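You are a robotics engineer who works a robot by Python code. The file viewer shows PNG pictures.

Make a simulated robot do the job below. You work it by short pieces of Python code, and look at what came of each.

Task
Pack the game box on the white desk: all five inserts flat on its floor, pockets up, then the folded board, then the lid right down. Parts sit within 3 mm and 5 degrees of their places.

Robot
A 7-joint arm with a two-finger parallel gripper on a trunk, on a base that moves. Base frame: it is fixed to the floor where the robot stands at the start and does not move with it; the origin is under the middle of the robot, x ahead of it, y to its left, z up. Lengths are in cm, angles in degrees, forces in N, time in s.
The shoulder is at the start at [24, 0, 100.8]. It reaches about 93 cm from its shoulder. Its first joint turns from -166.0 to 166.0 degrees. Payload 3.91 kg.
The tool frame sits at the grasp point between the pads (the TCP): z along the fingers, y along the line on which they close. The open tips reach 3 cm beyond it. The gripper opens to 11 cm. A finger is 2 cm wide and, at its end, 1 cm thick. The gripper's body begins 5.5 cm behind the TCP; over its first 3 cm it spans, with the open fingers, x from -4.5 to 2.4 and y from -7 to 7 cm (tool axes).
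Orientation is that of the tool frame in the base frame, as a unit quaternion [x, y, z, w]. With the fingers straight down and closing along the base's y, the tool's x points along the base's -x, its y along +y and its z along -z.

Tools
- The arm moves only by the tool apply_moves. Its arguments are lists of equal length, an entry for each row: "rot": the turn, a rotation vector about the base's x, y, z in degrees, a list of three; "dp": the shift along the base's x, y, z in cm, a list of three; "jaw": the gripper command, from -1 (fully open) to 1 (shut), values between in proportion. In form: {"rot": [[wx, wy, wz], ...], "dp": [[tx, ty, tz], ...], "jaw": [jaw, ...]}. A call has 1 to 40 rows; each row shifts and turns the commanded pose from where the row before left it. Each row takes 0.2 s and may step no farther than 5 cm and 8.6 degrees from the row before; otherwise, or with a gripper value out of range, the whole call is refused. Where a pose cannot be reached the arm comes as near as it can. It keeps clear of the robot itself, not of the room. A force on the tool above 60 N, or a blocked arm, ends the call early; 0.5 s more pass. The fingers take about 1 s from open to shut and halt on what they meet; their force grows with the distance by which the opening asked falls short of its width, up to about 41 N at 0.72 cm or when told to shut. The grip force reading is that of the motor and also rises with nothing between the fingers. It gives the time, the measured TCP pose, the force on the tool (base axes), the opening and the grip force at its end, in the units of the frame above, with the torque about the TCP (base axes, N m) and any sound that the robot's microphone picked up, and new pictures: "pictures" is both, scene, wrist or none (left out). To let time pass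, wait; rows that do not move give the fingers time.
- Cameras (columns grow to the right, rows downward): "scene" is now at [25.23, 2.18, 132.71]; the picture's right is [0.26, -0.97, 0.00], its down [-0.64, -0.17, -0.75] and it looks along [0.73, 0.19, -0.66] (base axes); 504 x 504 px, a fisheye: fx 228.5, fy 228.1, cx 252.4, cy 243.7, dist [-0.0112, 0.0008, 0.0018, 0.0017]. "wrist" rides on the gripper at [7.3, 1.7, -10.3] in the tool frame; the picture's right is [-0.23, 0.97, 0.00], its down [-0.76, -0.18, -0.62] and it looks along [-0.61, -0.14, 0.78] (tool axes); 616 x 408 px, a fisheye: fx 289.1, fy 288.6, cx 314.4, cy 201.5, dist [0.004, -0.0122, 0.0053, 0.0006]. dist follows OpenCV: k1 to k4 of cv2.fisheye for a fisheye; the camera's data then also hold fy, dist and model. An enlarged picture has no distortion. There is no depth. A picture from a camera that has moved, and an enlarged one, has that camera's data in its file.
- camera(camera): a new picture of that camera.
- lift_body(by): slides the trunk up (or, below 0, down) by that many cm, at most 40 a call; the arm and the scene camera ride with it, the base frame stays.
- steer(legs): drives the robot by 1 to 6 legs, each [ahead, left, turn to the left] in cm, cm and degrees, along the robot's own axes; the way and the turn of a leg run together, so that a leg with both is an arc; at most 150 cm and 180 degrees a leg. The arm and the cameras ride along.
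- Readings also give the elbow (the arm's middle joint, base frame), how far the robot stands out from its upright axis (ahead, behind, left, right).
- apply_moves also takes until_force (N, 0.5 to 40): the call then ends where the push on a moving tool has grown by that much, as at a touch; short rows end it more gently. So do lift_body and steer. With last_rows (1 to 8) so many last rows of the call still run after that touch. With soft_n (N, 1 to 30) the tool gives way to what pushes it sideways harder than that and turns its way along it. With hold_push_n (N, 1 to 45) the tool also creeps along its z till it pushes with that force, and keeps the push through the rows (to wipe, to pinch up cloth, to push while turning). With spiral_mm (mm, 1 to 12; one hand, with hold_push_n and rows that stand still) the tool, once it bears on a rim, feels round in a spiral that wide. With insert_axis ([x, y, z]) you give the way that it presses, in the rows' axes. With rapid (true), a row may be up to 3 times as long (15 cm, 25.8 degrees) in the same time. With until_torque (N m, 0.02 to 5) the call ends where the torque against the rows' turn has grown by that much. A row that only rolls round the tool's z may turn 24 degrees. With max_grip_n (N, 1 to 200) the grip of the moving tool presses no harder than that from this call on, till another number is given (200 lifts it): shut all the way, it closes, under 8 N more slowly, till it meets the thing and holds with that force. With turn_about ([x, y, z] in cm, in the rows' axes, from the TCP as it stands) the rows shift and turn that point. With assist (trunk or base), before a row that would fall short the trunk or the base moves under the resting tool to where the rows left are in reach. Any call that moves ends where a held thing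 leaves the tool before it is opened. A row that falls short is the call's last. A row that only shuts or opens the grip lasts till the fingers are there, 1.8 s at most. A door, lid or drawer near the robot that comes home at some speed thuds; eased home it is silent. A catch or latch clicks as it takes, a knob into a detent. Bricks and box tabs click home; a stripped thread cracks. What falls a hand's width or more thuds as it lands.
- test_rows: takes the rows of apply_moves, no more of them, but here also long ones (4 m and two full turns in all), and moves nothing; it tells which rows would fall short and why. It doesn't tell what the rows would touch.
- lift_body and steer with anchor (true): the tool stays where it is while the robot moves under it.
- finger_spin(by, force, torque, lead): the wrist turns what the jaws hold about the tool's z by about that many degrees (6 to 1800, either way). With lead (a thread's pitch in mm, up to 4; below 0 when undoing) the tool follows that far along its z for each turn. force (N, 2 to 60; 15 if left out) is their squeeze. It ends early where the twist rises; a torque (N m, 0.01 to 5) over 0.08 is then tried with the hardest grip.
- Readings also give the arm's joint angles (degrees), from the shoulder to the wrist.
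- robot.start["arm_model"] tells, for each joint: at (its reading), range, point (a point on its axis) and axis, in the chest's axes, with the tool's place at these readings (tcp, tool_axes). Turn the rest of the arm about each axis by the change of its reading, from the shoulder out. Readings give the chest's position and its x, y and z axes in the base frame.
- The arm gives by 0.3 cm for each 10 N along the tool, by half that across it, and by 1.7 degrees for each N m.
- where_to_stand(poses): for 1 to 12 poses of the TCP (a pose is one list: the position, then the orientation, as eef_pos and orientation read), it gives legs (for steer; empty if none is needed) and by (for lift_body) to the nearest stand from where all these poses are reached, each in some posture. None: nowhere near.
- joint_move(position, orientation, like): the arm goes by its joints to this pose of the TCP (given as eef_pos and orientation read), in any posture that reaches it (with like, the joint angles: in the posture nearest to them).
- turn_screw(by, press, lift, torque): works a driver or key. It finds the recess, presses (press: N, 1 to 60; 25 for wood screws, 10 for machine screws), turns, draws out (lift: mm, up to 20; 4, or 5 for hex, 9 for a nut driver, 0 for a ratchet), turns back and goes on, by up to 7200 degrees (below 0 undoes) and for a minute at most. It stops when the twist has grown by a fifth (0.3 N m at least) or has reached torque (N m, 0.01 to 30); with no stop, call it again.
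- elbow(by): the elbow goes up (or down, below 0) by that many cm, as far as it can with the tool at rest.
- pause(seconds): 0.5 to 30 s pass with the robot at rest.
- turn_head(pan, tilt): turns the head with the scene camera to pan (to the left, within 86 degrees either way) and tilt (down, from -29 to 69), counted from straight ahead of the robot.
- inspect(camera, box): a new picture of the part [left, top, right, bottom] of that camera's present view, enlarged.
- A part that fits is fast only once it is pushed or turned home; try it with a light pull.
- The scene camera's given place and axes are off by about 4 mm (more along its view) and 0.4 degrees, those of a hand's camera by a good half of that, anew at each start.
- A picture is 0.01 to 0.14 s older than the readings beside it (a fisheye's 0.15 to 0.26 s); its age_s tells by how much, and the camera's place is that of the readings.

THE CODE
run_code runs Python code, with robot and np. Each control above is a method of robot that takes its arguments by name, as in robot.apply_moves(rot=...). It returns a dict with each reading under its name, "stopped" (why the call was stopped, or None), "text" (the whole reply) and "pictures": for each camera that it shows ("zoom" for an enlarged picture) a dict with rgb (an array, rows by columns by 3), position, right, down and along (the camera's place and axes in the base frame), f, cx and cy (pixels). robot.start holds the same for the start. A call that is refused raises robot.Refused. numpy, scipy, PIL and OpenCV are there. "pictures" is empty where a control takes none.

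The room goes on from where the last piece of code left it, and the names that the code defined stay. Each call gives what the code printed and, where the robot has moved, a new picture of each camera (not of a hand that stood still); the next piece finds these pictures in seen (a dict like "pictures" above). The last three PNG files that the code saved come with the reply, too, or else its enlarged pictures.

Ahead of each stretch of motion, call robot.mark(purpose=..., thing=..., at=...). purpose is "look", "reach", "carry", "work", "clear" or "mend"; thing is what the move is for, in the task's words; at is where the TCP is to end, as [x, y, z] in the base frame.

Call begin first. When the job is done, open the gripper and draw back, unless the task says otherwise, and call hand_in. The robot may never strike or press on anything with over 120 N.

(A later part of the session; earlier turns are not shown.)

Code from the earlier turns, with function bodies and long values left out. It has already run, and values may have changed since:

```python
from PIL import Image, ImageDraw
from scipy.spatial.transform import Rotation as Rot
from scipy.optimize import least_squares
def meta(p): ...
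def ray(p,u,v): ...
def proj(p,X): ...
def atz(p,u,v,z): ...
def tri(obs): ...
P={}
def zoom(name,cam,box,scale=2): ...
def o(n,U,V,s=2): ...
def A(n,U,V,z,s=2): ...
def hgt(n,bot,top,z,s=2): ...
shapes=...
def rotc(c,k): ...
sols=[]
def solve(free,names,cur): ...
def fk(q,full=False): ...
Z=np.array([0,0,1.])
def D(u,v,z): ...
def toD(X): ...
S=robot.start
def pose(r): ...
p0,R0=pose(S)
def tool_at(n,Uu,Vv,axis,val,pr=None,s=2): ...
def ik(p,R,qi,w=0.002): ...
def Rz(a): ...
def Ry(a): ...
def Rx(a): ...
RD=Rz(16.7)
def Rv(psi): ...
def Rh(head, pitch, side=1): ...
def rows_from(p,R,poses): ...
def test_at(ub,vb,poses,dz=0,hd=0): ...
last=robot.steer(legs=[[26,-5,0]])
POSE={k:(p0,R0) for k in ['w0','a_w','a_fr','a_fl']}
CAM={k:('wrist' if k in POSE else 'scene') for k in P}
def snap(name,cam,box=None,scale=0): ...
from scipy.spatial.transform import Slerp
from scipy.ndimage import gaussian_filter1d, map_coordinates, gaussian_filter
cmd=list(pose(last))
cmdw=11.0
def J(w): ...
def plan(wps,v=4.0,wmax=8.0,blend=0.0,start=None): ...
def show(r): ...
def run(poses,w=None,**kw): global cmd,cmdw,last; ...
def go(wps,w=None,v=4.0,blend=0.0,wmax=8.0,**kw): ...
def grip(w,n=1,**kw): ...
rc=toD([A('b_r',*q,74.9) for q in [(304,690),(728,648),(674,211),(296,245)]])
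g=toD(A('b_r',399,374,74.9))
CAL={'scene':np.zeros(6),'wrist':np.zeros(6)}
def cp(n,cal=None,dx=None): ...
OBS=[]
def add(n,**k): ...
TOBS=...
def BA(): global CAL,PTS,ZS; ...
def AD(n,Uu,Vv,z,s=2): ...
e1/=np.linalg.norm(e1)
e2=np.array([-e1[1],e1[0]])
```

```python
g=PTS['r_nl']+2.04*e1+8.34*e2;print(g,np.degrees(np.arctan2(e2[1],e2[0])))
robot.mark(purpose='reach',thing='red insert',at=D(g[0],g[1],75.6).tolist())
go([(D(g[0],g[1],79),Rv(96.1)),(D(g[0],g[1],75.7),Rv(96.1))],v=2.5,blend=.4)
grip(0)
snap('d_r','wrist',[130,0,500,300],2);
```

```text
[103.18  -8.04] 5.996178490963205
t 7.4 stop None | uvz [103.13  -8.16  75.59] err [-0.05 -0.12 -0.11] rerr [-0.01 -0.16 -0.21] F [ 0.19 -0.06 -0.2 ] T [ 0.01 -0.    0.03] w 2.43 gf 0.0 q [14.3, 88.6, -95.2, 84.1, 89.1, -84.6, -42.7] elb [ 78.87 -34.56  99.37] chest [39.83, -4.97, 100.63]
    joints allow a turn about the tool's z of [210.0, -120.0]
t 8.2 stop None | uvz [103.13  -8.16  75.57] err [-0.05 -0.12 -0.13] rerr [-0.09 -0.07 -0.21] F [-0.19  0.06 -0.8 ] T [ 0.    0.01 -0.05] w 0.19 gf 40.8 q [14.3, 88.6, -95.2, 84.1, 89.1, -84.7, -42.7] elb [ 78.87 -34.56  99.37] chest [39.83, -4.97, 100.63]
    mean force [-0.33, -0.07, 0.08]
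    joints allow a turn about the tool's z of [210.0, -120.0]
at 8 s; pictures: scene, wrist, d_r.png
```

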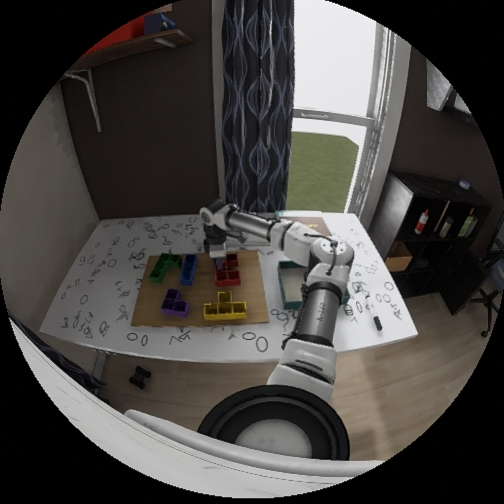

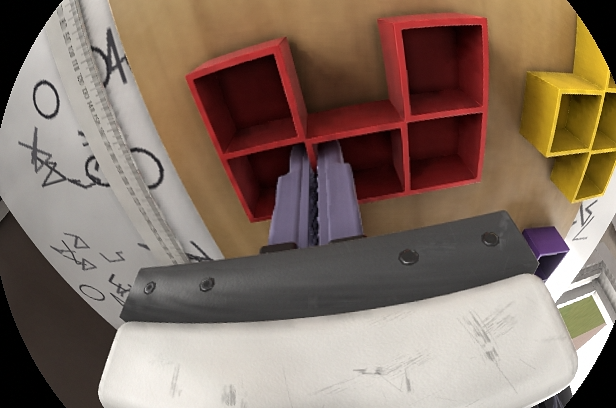

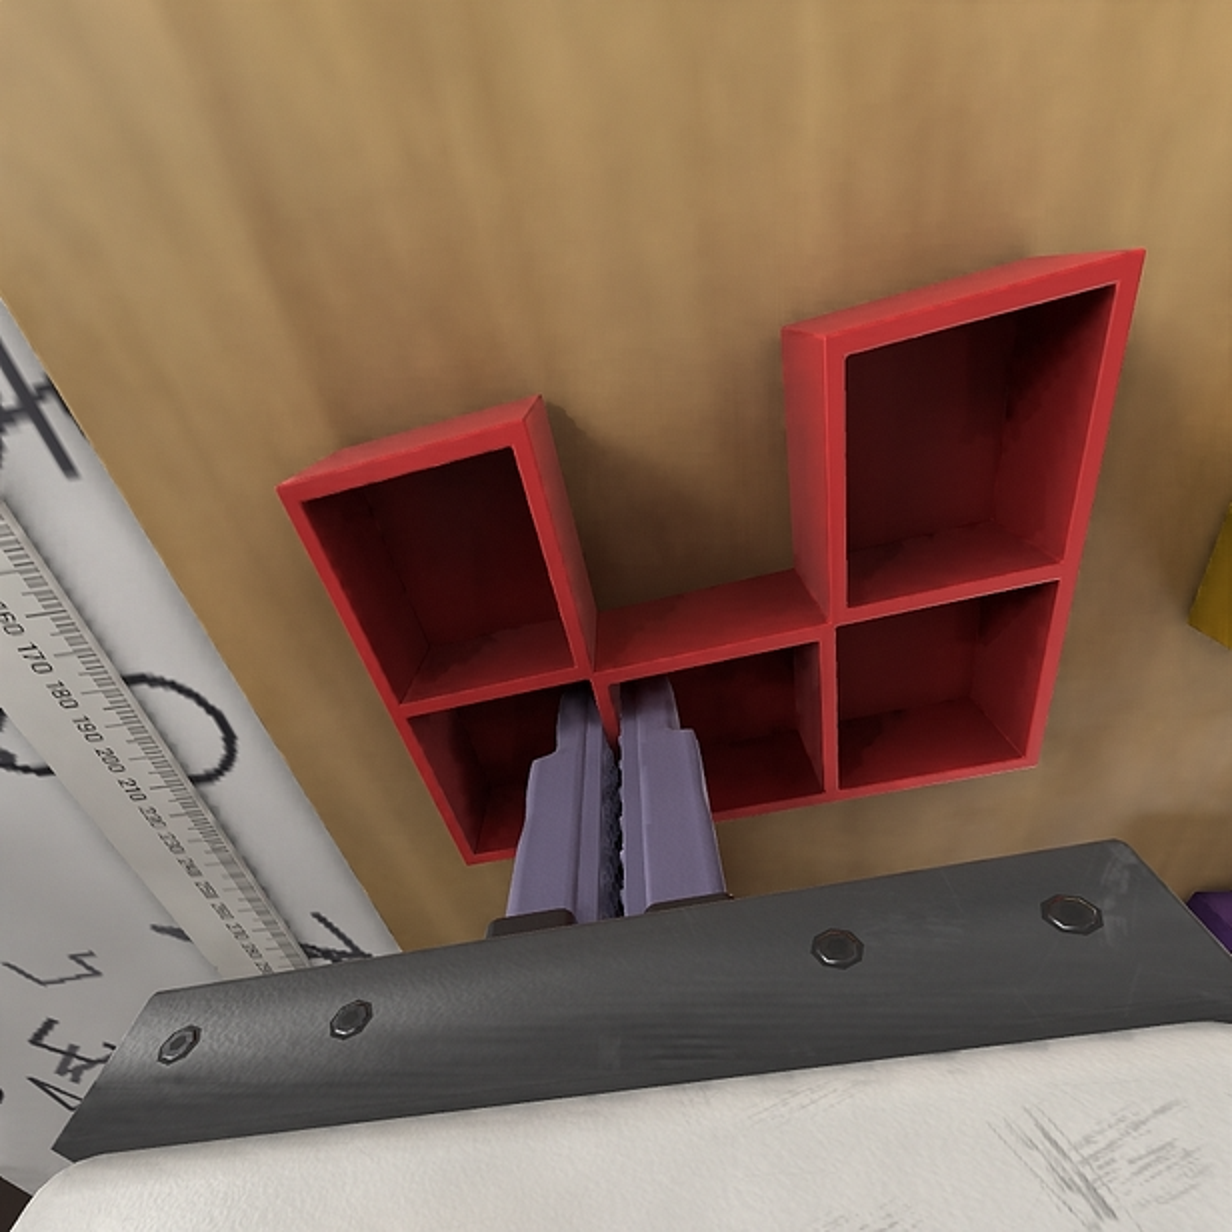

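```python
PI_=4.2;HH=3.0
def T_(x):  # u,v,z,yaw,(rx,ry) -> origin, axes (x right, y far, z up)
    R=RD@Rz(x[3]-90)
    if len(x)>=6: R=RD@Rot.from_rotvec(np.radians([x[4],x[5],0])).as_matrix()@Rz(x[3]-90)
    return D(*x[:3]),R
def piece_segs(name,wall=0.3,div=0.15,pitch=None,outer=False):
    pt=pitch or PI_;cs=set(shapes[name]);segs=[];h=pt/2
    for i,j in cs:
        e=lambda d:(h-div) if (i+d[0],j+d[1]) in cs else h-.06-wall
        x0,x1,y0,y1=i*pt-e((-1,0)),i*pt+e((1,0)),j*pt-e((0,-1)),j*pt+e((0,1))
        c=[(x0,y0,0),(x1,y0,0),(x1,y1,0),(x0,y1,0)]
        for k in range(4): segs.append((c[k],c[(k+1)%4],1))   # darker to the left (inside)
    return segs
def piece_boxes(name,x):
    p,R=T_(x);return [(p+R@np.array([i*PI_,j*PI_,-HH/2]),R,np.array([2.1,2.1,HH/2])) for i,j in shapes[name]]
def hand_boxes(n,w):
    p,R=POSE[n];b=[((0,s*(w/2+.7),-2.7),(1.1,.85,3.1)) for s in(1,-1)]+[((0,s*(w/2+.45),1.6),(1.1,.65,1.5)) for s in(1,-1)]+[((0,0,-9),(2.5,max(5.5,w/2+1.7),3.6))]
    return [(p+R@np.array(c),R,np.array(h)) for c,h in b]
def occluded(C,X,boxes,eps=0.15):
    d=X-C;L=np.linalg.norm(d,axis=1);d=d/L[:,None];m=np.zeros(len(X),bool)
    for c,R,h in boxes:
        o_=R.T@(C-c);dd=d@R;dd=np.where(np.abs(dd)<1e-9,1e-9,dd)
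        t1=(-h-o_)/dd;t2=(h-o_)/dd;tn=np.minimum(t1,t2).max(1);tf=np.maximum(t1,t2).min(1)
        m|=(tn<tf)&(tn<L-eps)&(tf>0)
    return m
def samples(segs,cnt=None):
    cnt=cnt or [max(5,int(np.linalg.norm(np.subtract(a,b))/.35)) for a,b,_ in segs]
    X=[];Tn=[];pol=[];sid=[]
    for k,((a,b,s),n) in enumerate(zip(segs,cnt)):
        a=np.array(a,float);b=np.array(b,float);t=(np.arange(n)+1)/(n+1)
        X.append(a+t[:,None]*(b-a));Tn.append(np.tile((b-a)/np.linalg.norm(b-a),(n,1)));pol+=[s]*n;sid+=[k]*n
    return np.vstack(X),np.vstack(Tn),np.array(pol),np.array(sid),cnt
def W(segs,x):
    p,R=T_(x);return [(p+R@np.array(a,float),p+R@np.array(b,float),s) for a,b,s in segs]
def find_edges(n,X,Tn,pol,rad,occ,thr=2.0):
    c=cp(n);im=gaussian_filter(P[n]['rgb'].astype(float),(.7,.7,0));H_,W_=im.shape[:2]
    a=proj(c,X);t=proj(c,X+.02*Tn)-a;t/=np.linalg.norm(t,axis=1)[:,None];nn=np.c_[-t[:,1],t[:,0]]  # image normal: to the right seen from above
    ok=(a[:,0]>3)&(a[:,1]>3)&(a[:,0]<W_-4)&(a[:,1]<H_-4)&((X-c['position'])@c['along']>0)&~occluded(c['position'],X,occ)
    s=np.arange(-rad-.5,rad+.51,.25)
    prof=0
    for dt in(-1.5,0,1.5):
        q=a[:,None]+s[None,:,None]*nn[:,None]+dt*t[:,None]
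        prof=prof+np.stack([map_coordinates(im[...,k],[q[...,1],q[...,0]],order=3,mode='nearest') for k in range(3)],-1)/3
    gr=np.gradient(prof,.25,axis=1);mag=np.linalg.norm(gr,axis=2)
    sg=np.sign(gr.sum(2));mag=np.where((pol[:,None]==0)|(sg==pol[:,None]),mag,0)
    k=mag[:,2:-2].argmax(1)+2;i=np.arange(len(k));m0,m1,m2=mag[i,k-1],mag[i,k],mag[i,k+1]
    ok&=(m1>thr)&(m1>=m0)&(m1>=m2)
    off=s[k]+.25*np.clip(.5*(m0-m2)/(m0-2*m1+m2-1e-9),-1,1)
    return ok,a+off[:,None]*nn,nn
def efit(fn,x0,sig,views,occ=None,rads=(8,4,2.5),draw=None,verbose=True):
    x0=np.array(x0,float);x=x0.copy();sig=np.array(sig,float);cnt=samples(fn(x))[4]
    for rad in rads:
        X,Tn,pol,sid,_=samples(fn(x),cnt);M=[]
        for n in views: M.append((cp(n),)+find_edges(n,X,Tn,pol,rad,occ(n) if occ else []))
        def f(y):
            X=samples(fn(x0+y*sig),cnt)[0]
            return np.concatenate([((proj(c,X[ok])-e[ok])*nn[ok]).sum(1) for c,ok,e,nn in M]+[np.tile(y*.05,100)])
        s=least_squares(f,(x-x0)/sig,loss='cauchy',f_scale=max(.4,rad/6));x=x0+s.x*sig
    r=s.fun[:-100*len(x)]
    if verbose:print(views,'x',np.round(x,3).tolist(),'n',len(r),'inl',int((np.abs(r)<1).sum()),'med',round(float(np.median(np.abs(r))),2))
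    if draw:
        n=views[0];im=overlay(n,fn(x));d=ImageDraw.Draw(im)
        for e in M[0][2][M[0][1]]: d.ellipse([e[0]*2-1,e[1]*2-1,e[0]*2+2,e[1]*2+2],fill=(0,255,255))
        im.save(draw+'.png')
    return x
def overlay(n,segs,col=(255,255,255),im=None):
    if im is None:
        im=Image.fromarray(P[n]['rgb']);im=im.resize((im.width*2,im.height*2),Image.BICUBIC)
    d=ImageDraw.Draw(im);c=cp(n)
    for a,b,_ in segs:
        X=np.linspace(a,b,20);X=X[(X-c['position'])@c['along']>1]
        if len(X)>1:d.line([tuple(q) for q in proj(c,X)*2+.5],fill=col,width=1)
    return im
c00=PTS['r_nl']+2.04*e1+2.04*e2
fr=lambda x:W(piece_segs('red',x[6],x[7]),x[:6])
for n,w in [('c_r',2.4),('d_r',.2),('b_r',11),('c_s',2.4)]:
    x=efit(fr,[*c00,74.6,6,0,0,.3,.15],[1,1,1,2,2,2,.1,.1],[n],lambda n:hand_boxes(n,w),draw='fit_'+n if n=='d_r' else None)
print([AD('b_box',*q,75.05) for q in [(138,664),(953,636),(735,166),(51,184)]])
```

```text
['c_r'] x [96.911, -8.679, 74.61, 6.146, -0.286, -0.202, 0.288, 0.147] n 191 inl 189 med 0.1
['d_r'] x [97.068, -8.654, 74.656, 5.503, -0.183, 0.232, 0.288, 0.147] n 167 inl 167 med 0.1
['b_r'] x [96.925, -8.709, 74.486, 6.269, 0.182, -0.185, 0.287, 0.156] n 195 inl 191 med 0.2
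['c_s'] x [96.871, -8.705, 74.608, 6.241, 0.063, -0.239, 0.287, 0.156] n 193 inl 187 med 0.21
[array([ 85.92, -28.51,  75.05]), array([ 86.26, -50.12,  75.05]), array([103.65, -49.83,  75.05]), array([103.36, -28.2 ,  75.05])]
at 8 s; pictures: fit_d_r.png
```

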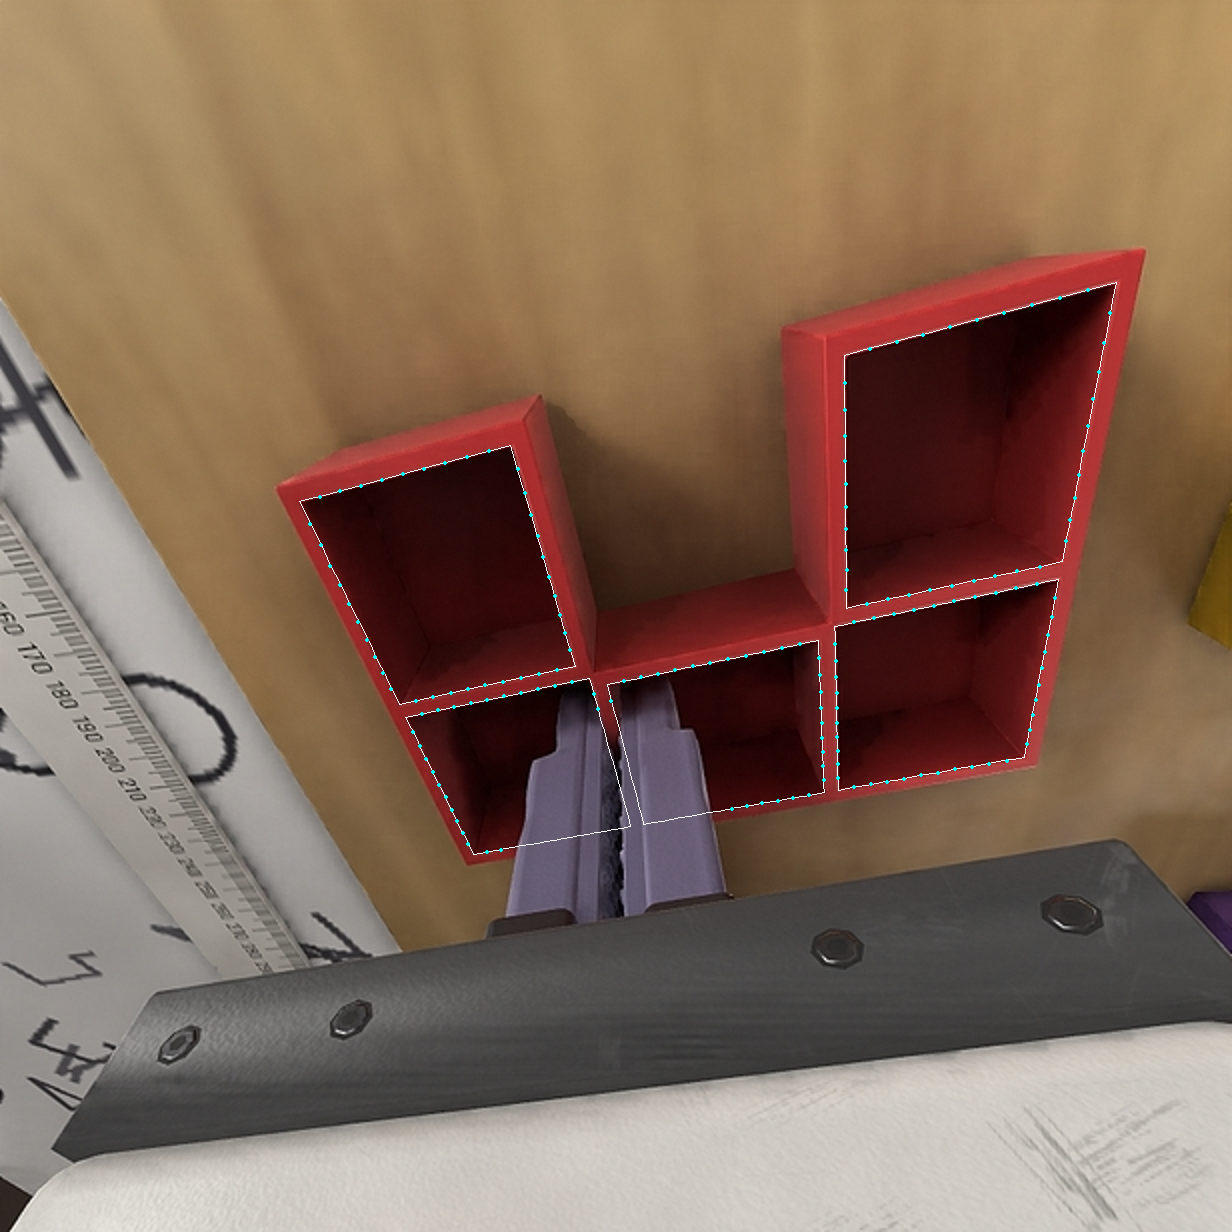

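```python
def psegs(name): return piece_segs(name,.288,.147)
def in_hand(x,n):
    p,R=T_(x);a,b=POSE[n];return b.T@(p-a),b.T@R
def x_of(p,R):
    M=RD.T@R;zax=M[:,2];rv=np.cross([0,0,1],zax);s=np.linalg.norm(rv);rv=rv/max(s,1e-12)*np.arctan2(s,zax[2])
    M=Rot.from_rotvec(-rv).as_matrix()@M
    return np.r_[toD(p),np.degrees(np.arctan2(M[1,1],M[0,1])),np.degrees(rv[:2])]
def held_x(H,pr): return x_of(pr[0]+pr[1]@H[0],pr[1]@H[1])
def tool_for(x,H):
    p,R=T_(x);Rt=R@H[1].T;return p-Rt@H[0],Rt
def target(name,box,z,bias=(0,0)):
    k,cs=sols[0][name];c=np.array(cs[0])-rotc(shapes[name][0],k)
    p,R=T_(box[:4]);q=toD(p+R@np.array([(c[0]-2)*PI_+bias[0],(c[1]-1.5)*PI_+bias[1],0]))
    return np.array([q[0],q[1],z,box[3]+90*k,0,0])
xr=efit(lambda x:W(psegs('red'),x),[97.07,-8.65,74.65,5.5,0,0],[1,1,1,2,2,2],['d_r'],lambda n:hand_boxes(n,.2))
H=in_hand(xr,'d_r');print(H)
BOX=np.array([94.8,-39.17,75.05,0.93])
pt,Rt=tool_for(target('red',BOX,78.9),H)
robot.mark(purpose='carry',thing='red insert',at=(pt-5*Z).tolist())
go([(cmd[0]+6.5*Z,cmd[1]),(pt+2.2*Z,Rt),(pt,Rt)],v=3,blend=.5)
snap('w3','wrist');snap('e_s','scene',[265,235,355,325],2);snap('e_w','wrist',[110,0,510,300],2);
```

```text
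['d_r'] x [97.068, -8.654, 74.654, 5.499, -0.19, 0.23] n 172 inl 172 med 0.1
(array([-0.13,  6.09,  0.91]), array([[ 1.  ,  0.01, -0.  ],
       [ 0.01, -1.  , -0.01],
       [-0.  ,  0.01, -1.  ]]))
t 11.3 stop None | uvz [ 94.4  -30.89  79.67] err [-0.04 -0.02 -0.17] rerr [-0.07 -0.26  0.12] F [-0.11  0.34 -1.2 ] T [ 0.   -0.03  0.02] w 0.19 gf 40.9 q [49.4, 91.6, -92.0, 104.7, 90.8, -87.4, -52.8] elb [ 64.36 -50.66 102.  ] chest [39.82, -5.05, 100.74]
    joints allow a turn about the tool's z of [220.0, -110.0]
at 11 s; pictures: scene, wrist, e_s.png, e_w.png
```

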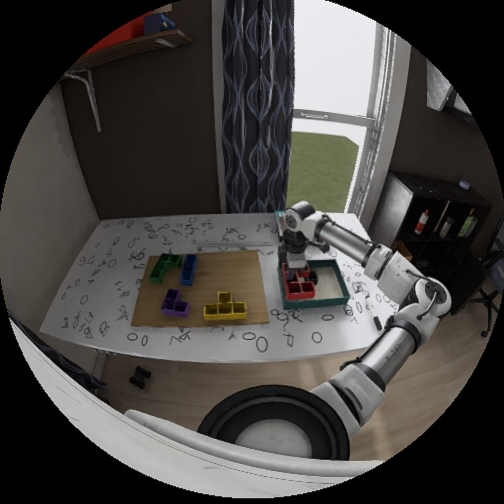

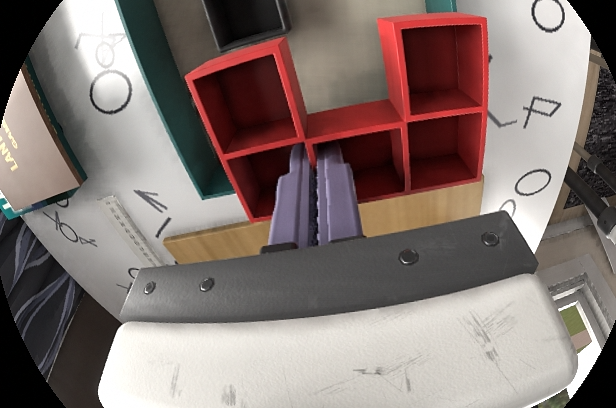

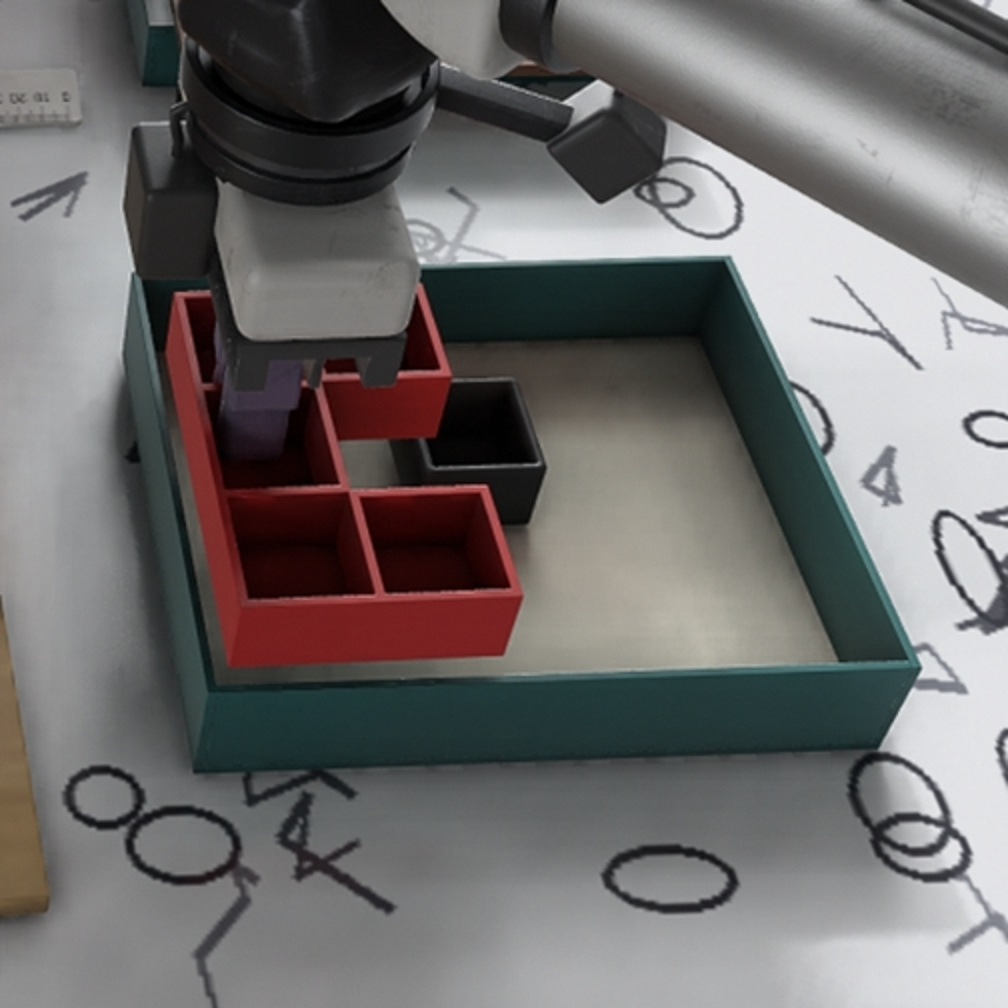

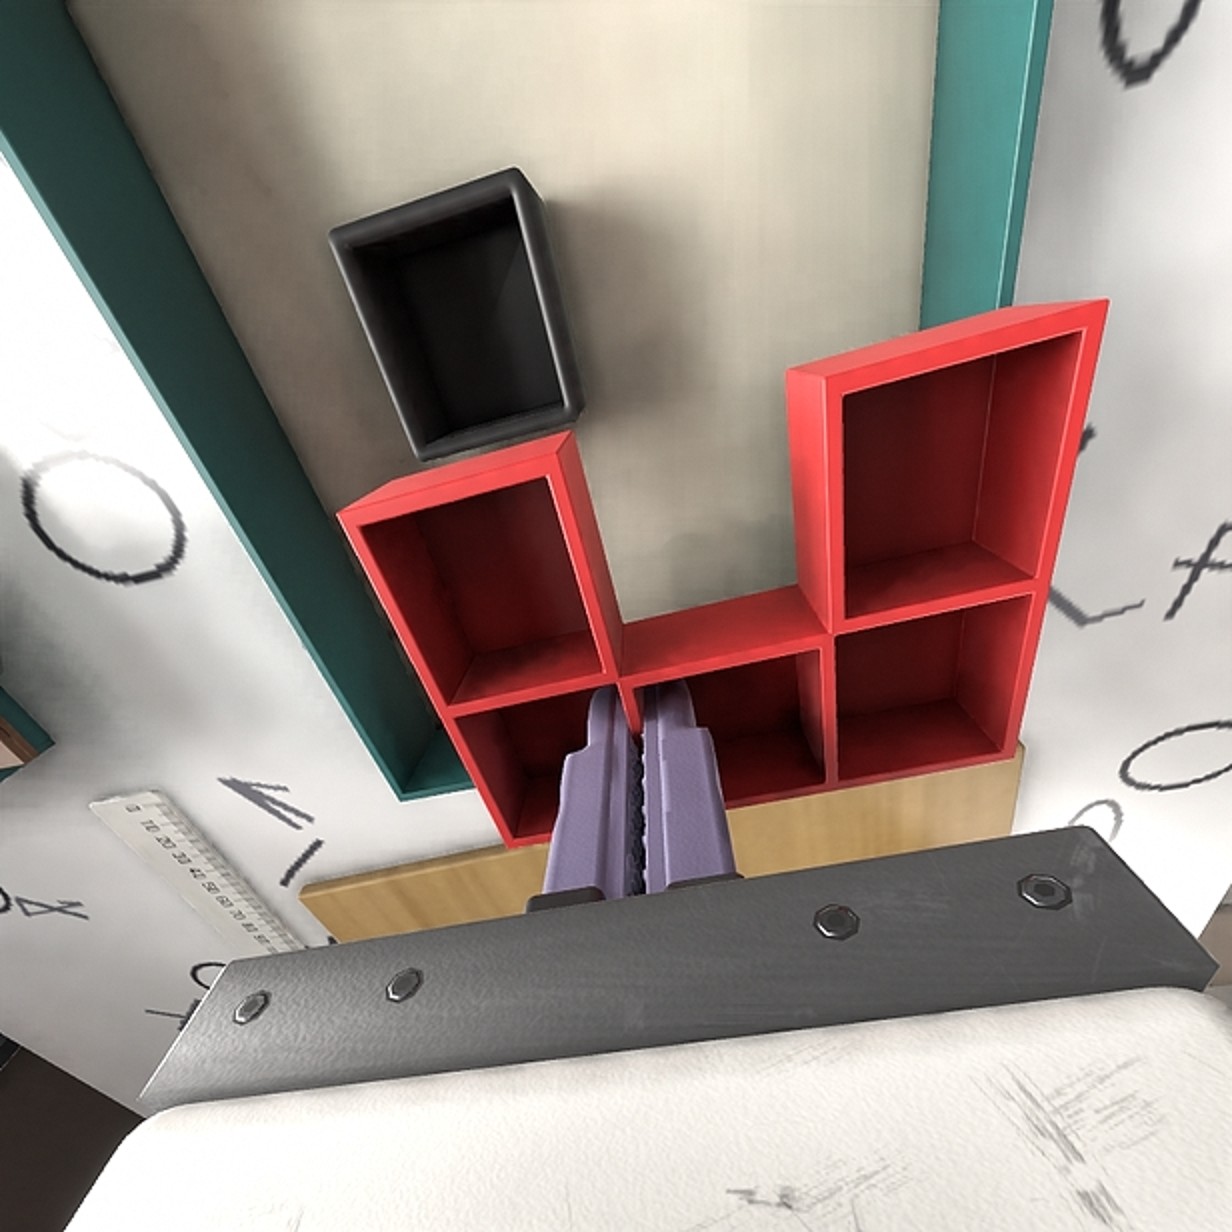

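```python
def rect(a,b,z,cx=0,cy=0): 
    c=[(cx-a,cy-b,z),(cx+a,cy-b,z),(cx+a,cy+b,z),(cx-a,cy+b,z)];return [(c[k],c[(k+1)%4]) for k in range(4)]
def box_segs(n,d,bx=None,floor=True,well=True):
    a,b,t,h,hf,wh,wz=d;p,R=T_(BOX if bx is None else bx);c=R.T@(cp(n)['position']-p)
    out=[c[1]<-8.7,c[0]>10.8,c[1]>8.7,c[0]<-10.8];s=[]
    for k in range(4):
        if out[k]: s+=[rect(a-t,b-t,0)[k]+(0,),rect(a,b,-h)[k]+(1,)]
        else:
            s+=[rect(a,b,0)[k]+(1,)]
            if floor:s+=[rect(a-t,b-t,-hf)[k]+(-1,)]
    if well:
        ow=[c[1]<0,c[0]>2.1,c[1]>4.2,c[0]<-2.1]
        for k in range(4): s+=[rect(wh,wh,-hf if ow[k] else -wz,0,2.1)[k]+(1,)]
    return s
def box_boxes(bx):
    p,R=T_(bx);return [(p+R@np.array(c),R,np.array(h)) for c,h in [((0,-8.62,-2.2),(10.8,.03,2.2)),((0,8.62,-2.2),(10.8,.03,2.2)),((10.72,0,-2.2),(.03,8.7,2.2)),((-10.72,0,-2.2),(.03,8.7,2.2)),((0,2.1,-2.7),(1.95,1.95,1.45))]]
BD=np.array([10.81,8.71,.2,4.35,4.15,2.02,1.2])
xr=efit(lambda x:W(psegs('red'),x),held_x(H,POSE['e_w']),[1,1,1,2,2,2],['e_w'],lambda n:hand_boxes(n,.2))
xs=efit(lambda x:W(psegs('red'),x),xr,[1,1,.05,2,.2,.2],['e_s'],lambda n:hand_boxes(n,.2),rads=(4,2.5))
print(in_hand(xr,'e_w'))
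y=efit(lambda x:W(box_segs('b_box',x[4:]),x[:4]),np.r_[BOX,BD],[1,1,.02,2]+[.3]*7,['b_box'],lambda n:box_boxes(BOX),rads=(3,2),draw='f1')
y2=efit(lambda x:W(box_segs('e_w',x[4:]),x[:4]),y,[1,1,1,2]+[.001,.001,.05,.001,.1,.1,.1],['e_w'],lambda n:box_boxes(BOX)+hand_boxes(n,.2)+piece_boxes('red',xr),rads=(5,2.5),draw='f2')
y3=efit(lambda x:W(box_segs('e_s',y[4:]),x),y[:4],[1,1,.02,2],['e_s'],lambda n:box_boxes(BOX)+hand_boxes(n,.2)+piece_boxes('red',xr),rads=(3,2))
print(target('red',y2,78.9)-xr,target('red',y3,78.9)-xs)
```

```text
['e_w'] x [88.32, -31.036, 78.833, 1.301, -0.015, -0.34] n 174 inl 174 med 0.1
['e_s'] x [88.331, -31.068, 78.841, 1.609, 0.03, -0.485] n 133 inl 131 med 0.07
(array([-0.01,  6.09,  0.78]), array([[ 1.,  0., -0.],
       [ 0., -1., -0.],
       [-0.,  0., -1.]]))
['b_box'] x [94.704, -39.129, 75.05, 0.976, 10.848, 8.785, 0.358, 4.166, 3.853, 2.027, 1.083] n 426 inl 412 med 0.11
['e_w'] x [94.75, -39.202, 75.004, 0.839, 10.848, 8.785, 0.361, 4.166, 3.825, 2.092, 1.309] n 135 inl 135 med 0.07
['e_s'] x [94.711, -39.109, 75.137, 0.946] n 351 inl 338 med 0.13
[ 0.01  0.14  0.07 -0.46  0.01  0.34] [-0.06  0.25  0.06 -0.66 -0.03  0.49]
at 11 s; pictures: f1.png, f2.png
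```

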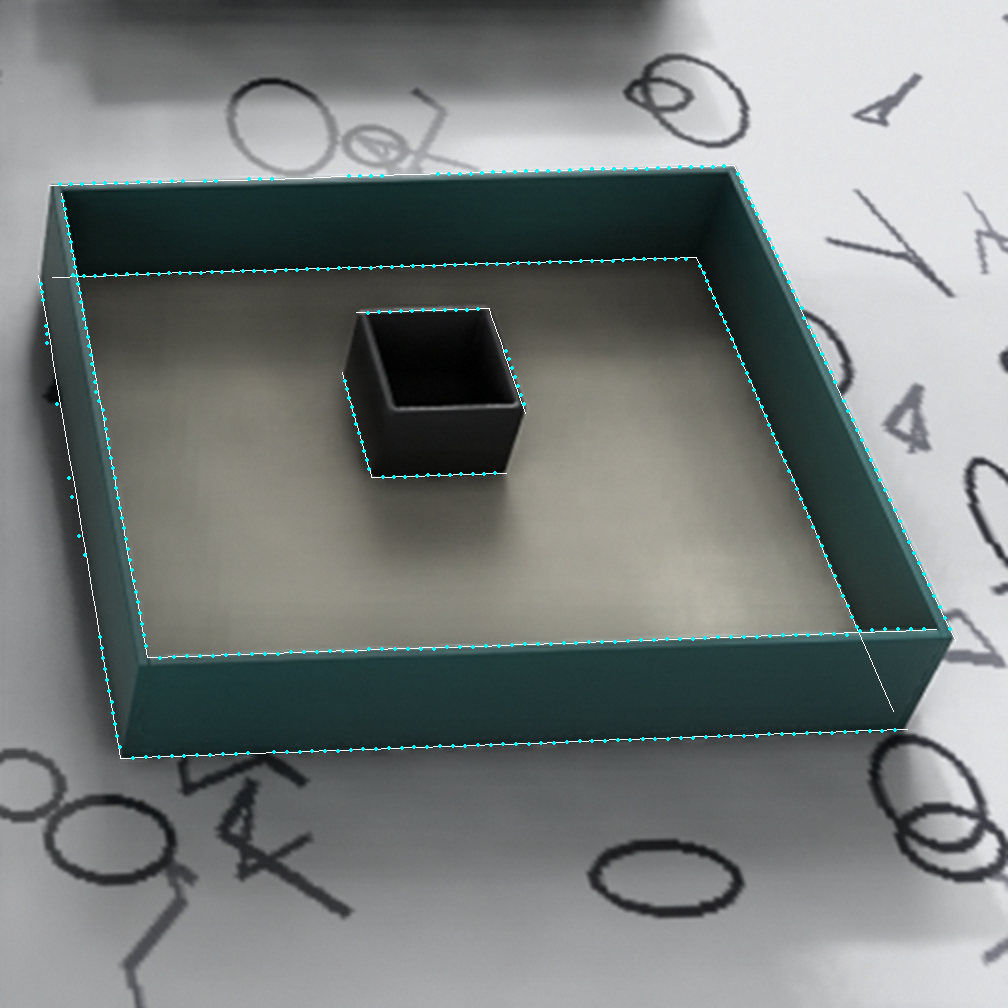

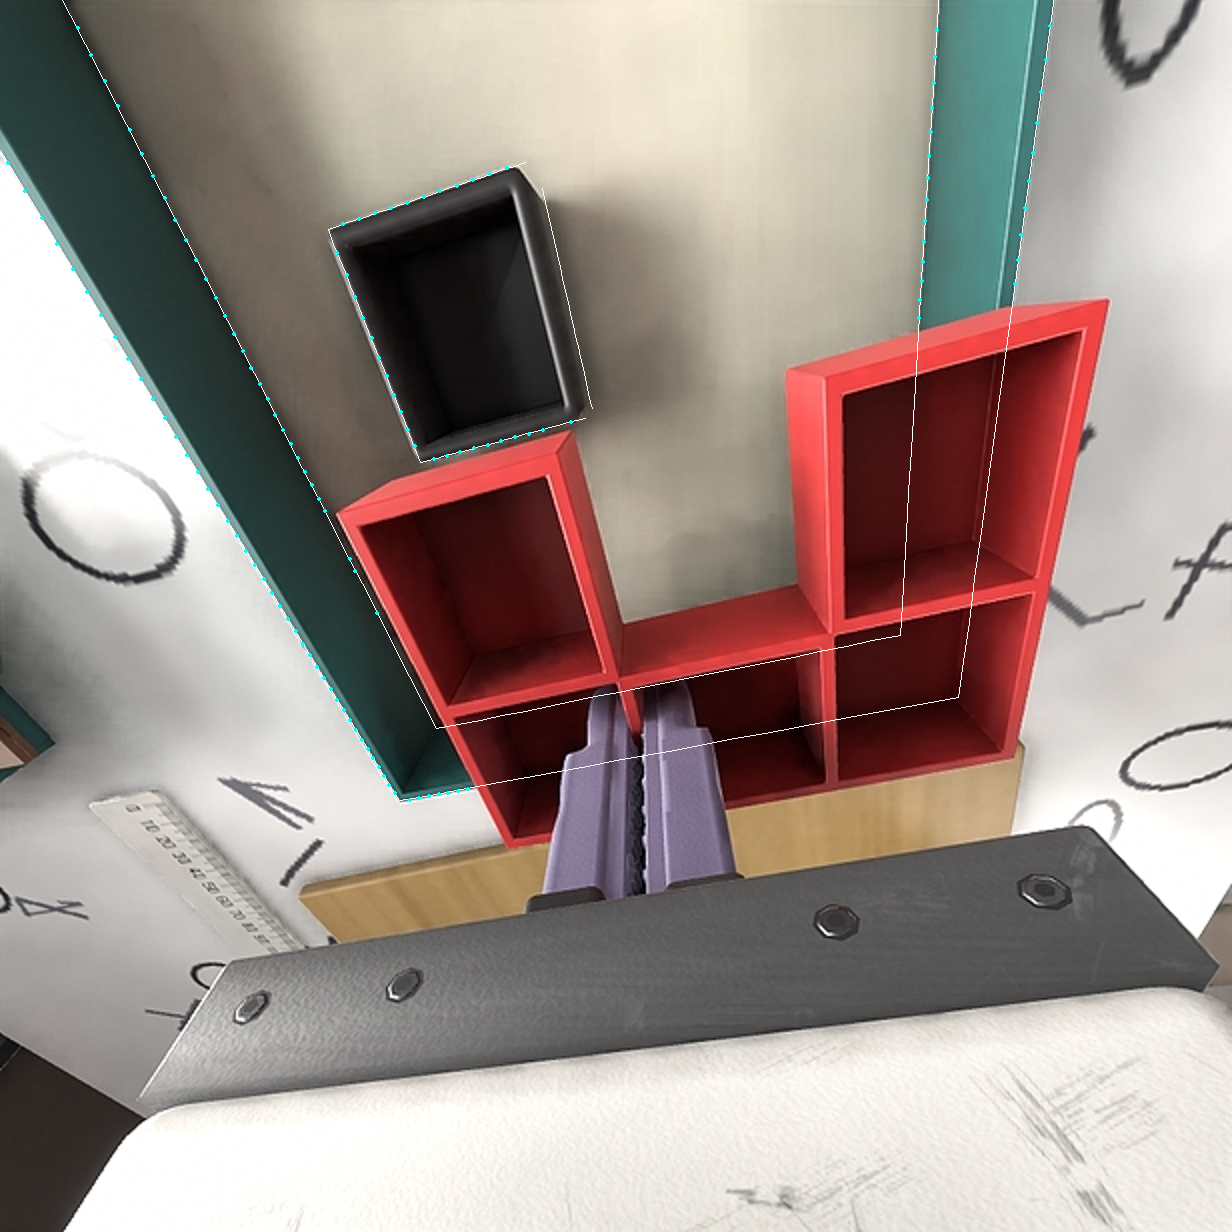

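```python
def camM(p):
    M=np.c_[p['right'],p['down'],p['along']];u_,_,vt=np.linalg.svd(M);return u_@vt
for n in ['w0','w1','w2','d_r','e_w','w3']:
    a,b=POSE[n];print(n,b.T@(P[n]['position']-a),np.degrees(Rot.from_matrix(b.T@camM(P[n])).as_rotvec()))
CT=(R0.T@(P['w0']['position']-p0),R0.T@camM(P['w0']))
def tool_from_cam(p):
    R=camM(p)@CT[1].T;return p['position']-R@CT[0],R
def now(): return tool_from_cam(robot.camera(camera='wrist')['pictures']['wrist'])
print(toD(now()[0]-cmd[0]),toD(tool_from_cam(P['e_w'])[0]-cmd[0]),toD(tool_from_cam(P['w3'])[0]-cmd[0]))
_snap=snap
def snap(name,cam,box=None,scale=0):
    p=_snap(name,cam,box,scale);POSE[name]=tool_from_cam(p) if cam=='wrist' else now();return p
for n in P:
    if CAM[n]=='wrist':POSE[n]=tool_from_cam(P[n])
snap('e_s','scene',[270,240,355,325]);snap('e_w','wrist',[110,0,510,300]);snap('e_w2','wrist',[400,0,480,60],2);snap('e_w3','wrist',[160,130,260,230],2);snap('e_w4','wrist',[0,40,130,230],2)
print(meta(P['e_s']),meta(P['b_box']))
```

```text
w0 [  7.36   1.79 -10.28] [-27.52 -34.55  98.69]
w1 [  7.3    1.75 -10.2 ] [-27.54 -34.63  98.76]
w2 [  7.17   1.75 -10.24] [-27.31 -34.57  98.75]
d_r [  7.16   1.65 -10.24] [-27.4  -34.61  98.93]
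e_w [  7.26   1.61 -10.38] [-27.54 -34.42  98.83]
w3 [  7.26   1.61 -10.38] [-27.54 -34.42  98.83]
[ 0.12  0.07 -0.08] [ 0.12  0.07 -0.08] [ 0.12  0.07 -0.08]
{'position': [50.99, -2.85, 132.62], 'right': [0.2554, -0.9668, 0.0], 'down': [-0.6366, -0.1682, -0.7526], 'along': [0.7276, 0.1922, -0.6585], 'f': 1170.4, 'cx': -90.3, 'cy': 26.2, 'age_s': 0.182} {'position': [50.95, -2.86, 132.7], 'right': [0.2554, -0.9668, -0.0003], 'down': [-0.6368, -0.168, -0.7525], 'along': [0.7275, 0.1924, -0.6586], 'f': 1275.1, 'cx': -120.9, 'cy': -7.1, 'age_s': 0.198}
at 11 s; pictures: e_w2.png, e_w3.png, e_w4.png
```

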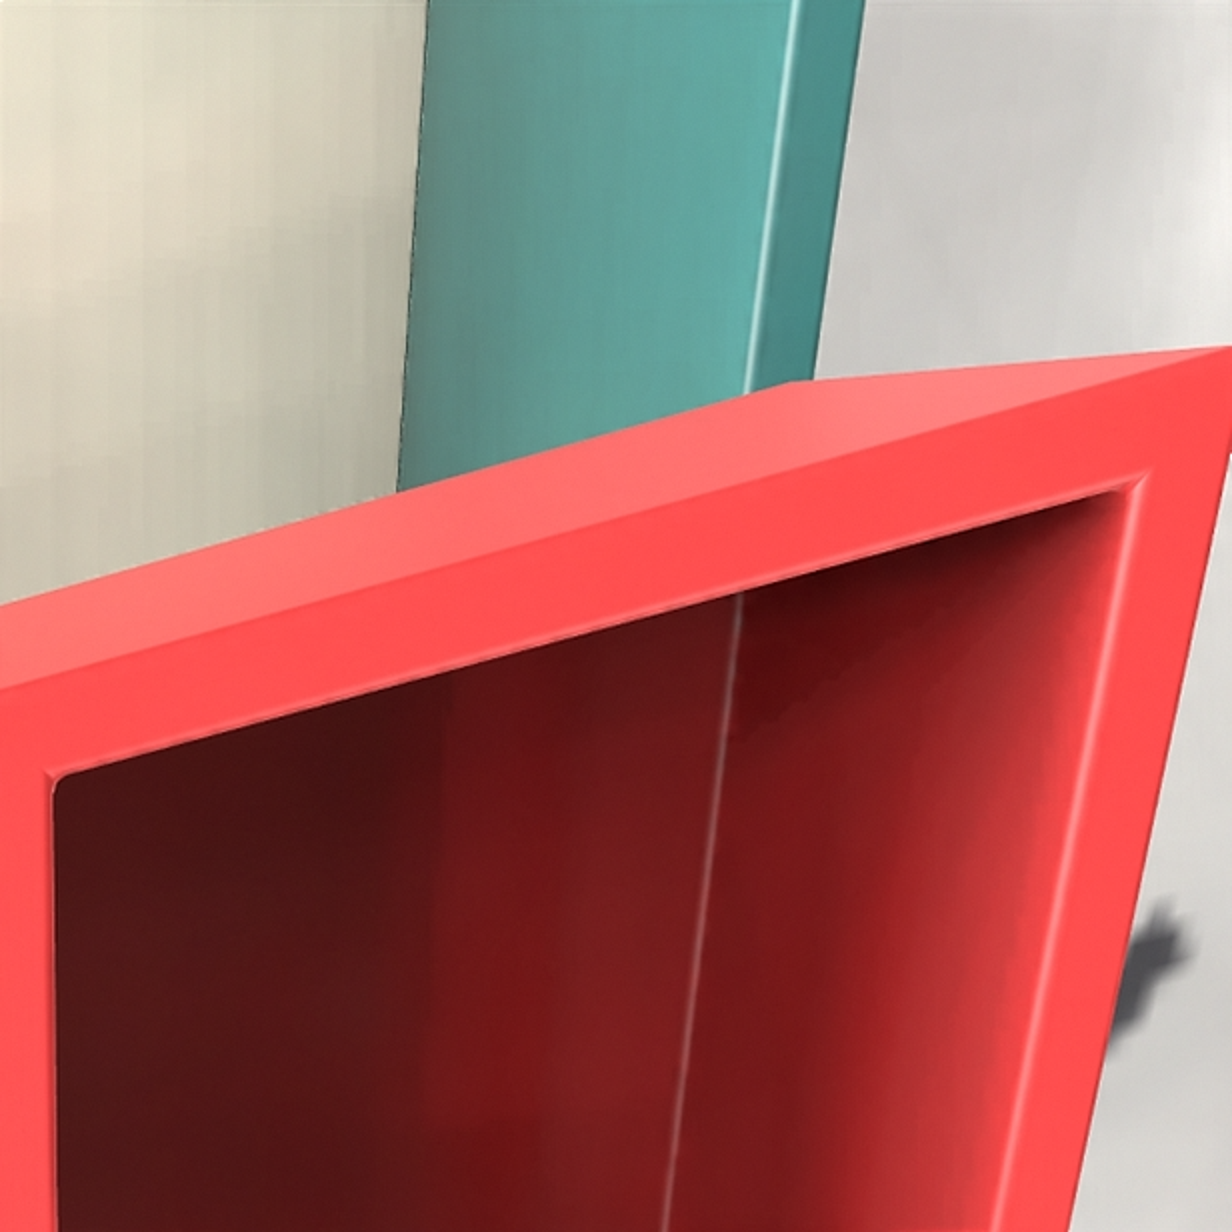

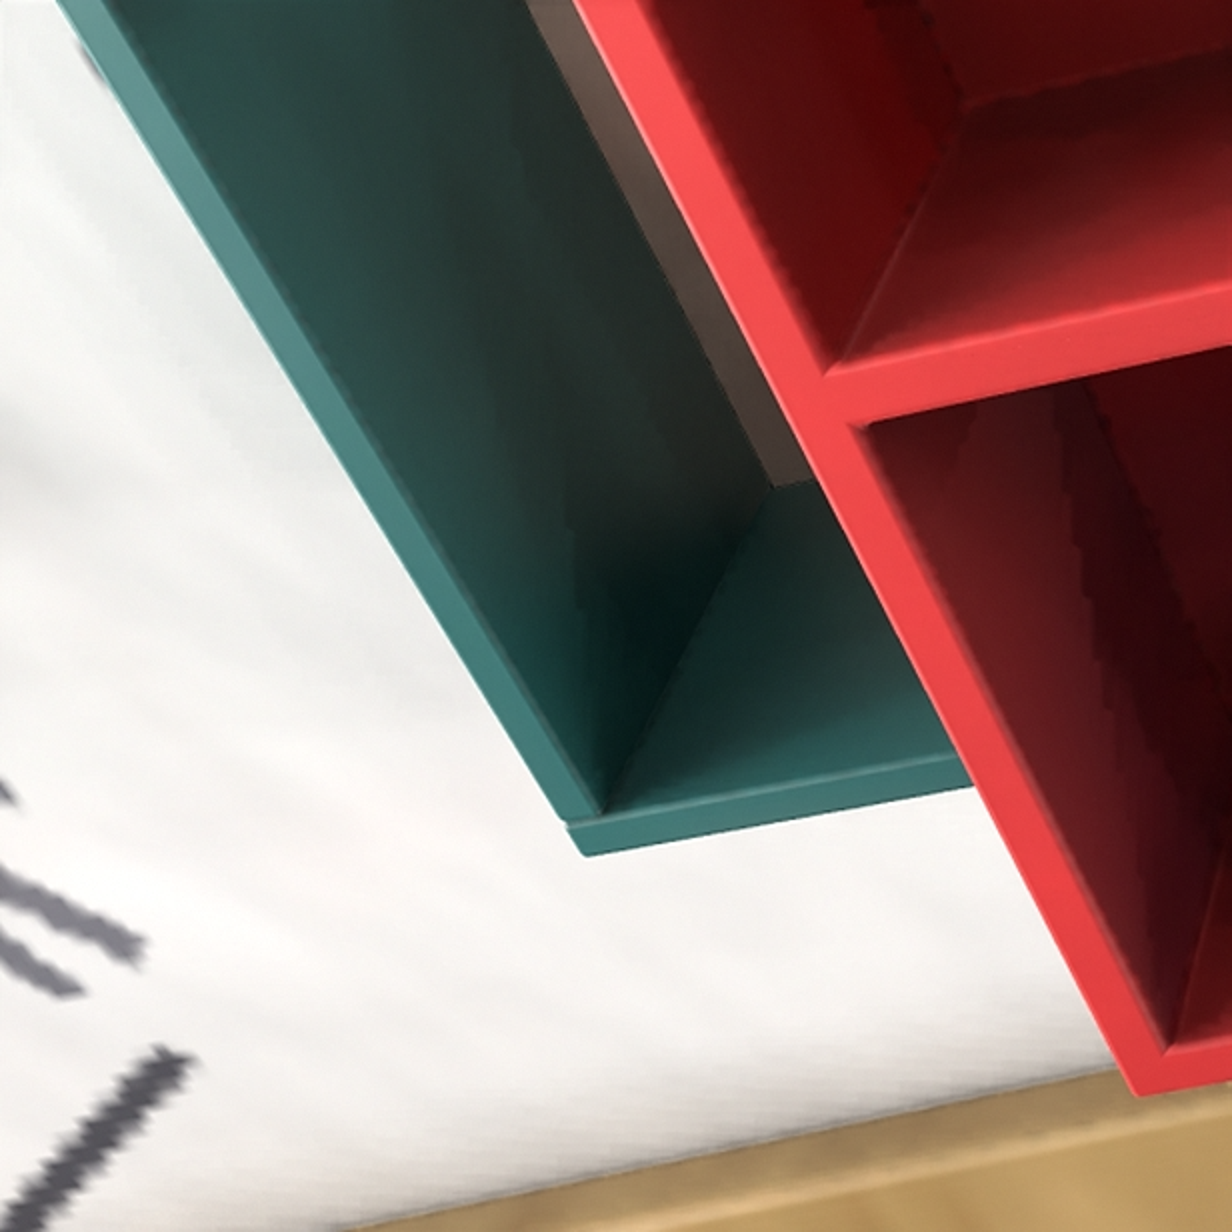

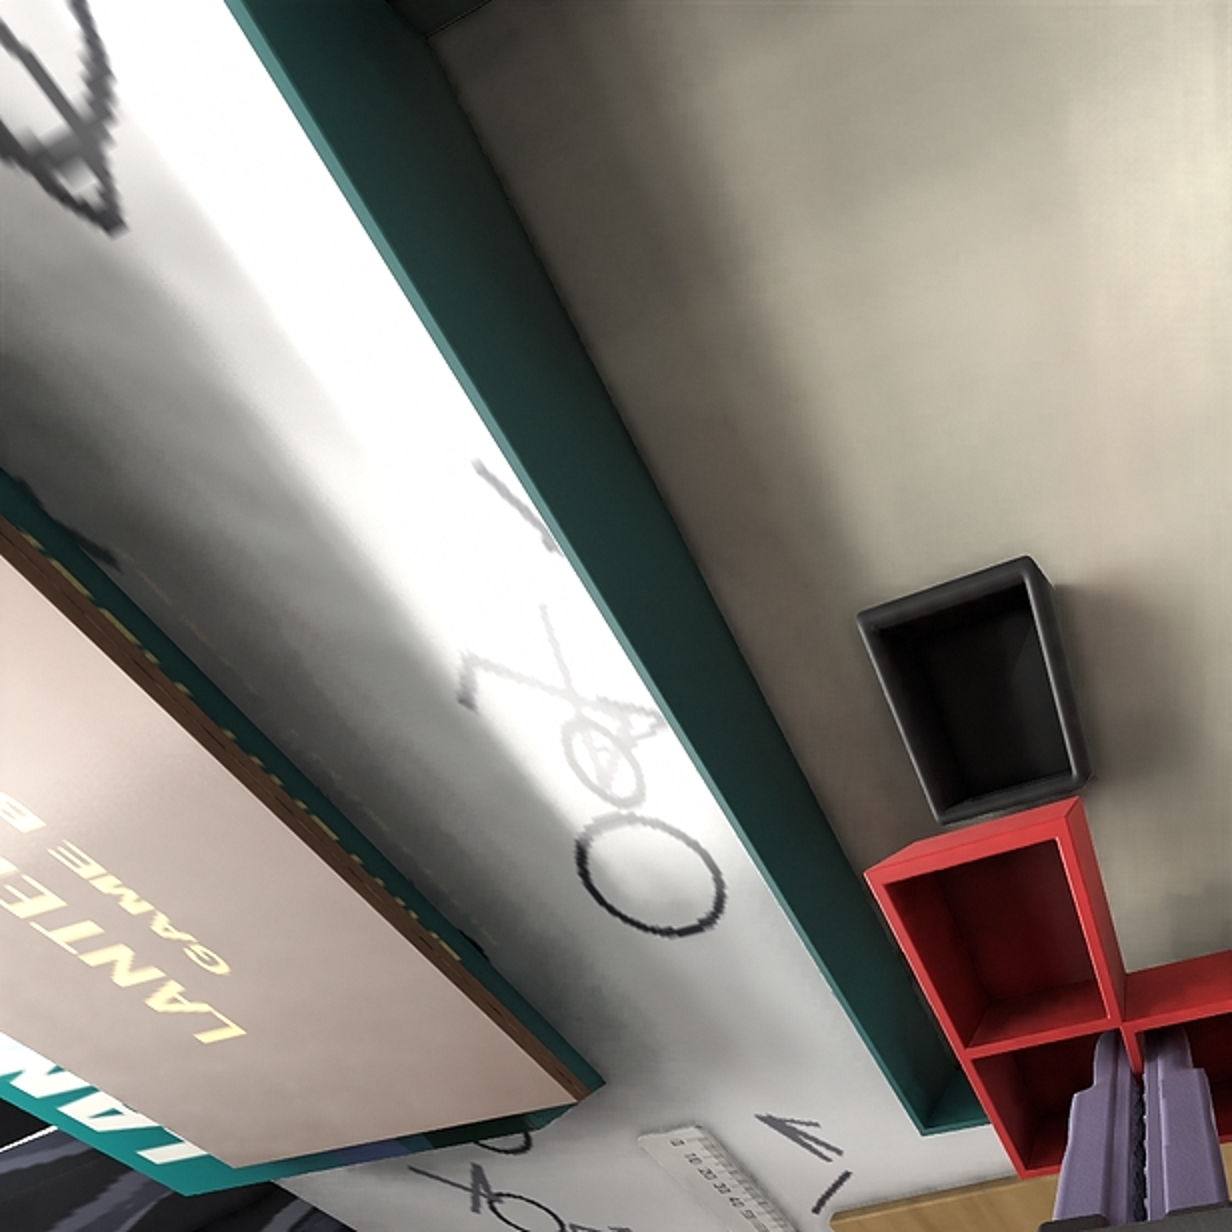

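```python
CT=(np.array([7.25,1.71,-10.27]),Rot.from_rotvec(np.radians([-27.46,-34.56,98.79])).as_matrix())
for n in P:
    if CAM[n]=='wrist':POSE[n]=tool_from_cam(P[n])
print(AD('e_w2',795,0,75),AD('e_w2',866,0,75),AD('e_w3',603,813,75),AD('e_w3',585,857,75),AD('e_w3',773,487,70.9),AD('e_w4',428,40,70.9))
occ=lambda n:box_boxes(BOX)+hand_boxes(n,.2)+piece_boxes('red',xr)
y2=efit(lambda x:W(box_segs('e_w',x[4:]),x[:4]),np.r_[94.75,-39.2,75.0,.85,10.82,8.72,.22,4.35,4.1,2.04,1.15],[1,1,1,2]+[.1,.001,.001,.001,.5,.1,.3],['e_w','e_w2','e_w3','e_w4'],occ,rads=(6,3),draw='f2')
y=efit(lambda x:W(box_segs('b_box',x[4:]),x[:4]),y2,[1,1,.5,2]+[.1,.001,.001,.3,.01,.1,.3],['b_box'],lambda n:box_boxes(BOX),rads=(3,2))
print(target('red',y2,78.9)-xr)
```

```text
[ 86.23 -38.53  75.  ] [ 85.95 -38.47  75.  ] [103.09 -28.49  75.  ] [103.37 -28.18  75.  ] [103.15 -28.42  70.9 ] [103.47 -49.74  70.9 ]
['e_w', 'e_w2', 'e_w3', 'e_w4'] x [94.756, -39.208, 75.104, 0.877, 10.832, 8.72, 0.22, 4.35, 4.097, 2.099, 1.461] n 307 inl 297 med 0.14
['b_box'] x [94.726, -39.157, 75.133, 0.984, 10.763, 8.72, 0.22, 4.391, 4.071, 2.004, 1.461] n 404 inl 387 med 0.18
[ 0.01  0.13  0.07 -0.42  0.01  0.34]
at 11 s; pictures: f2.png
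```

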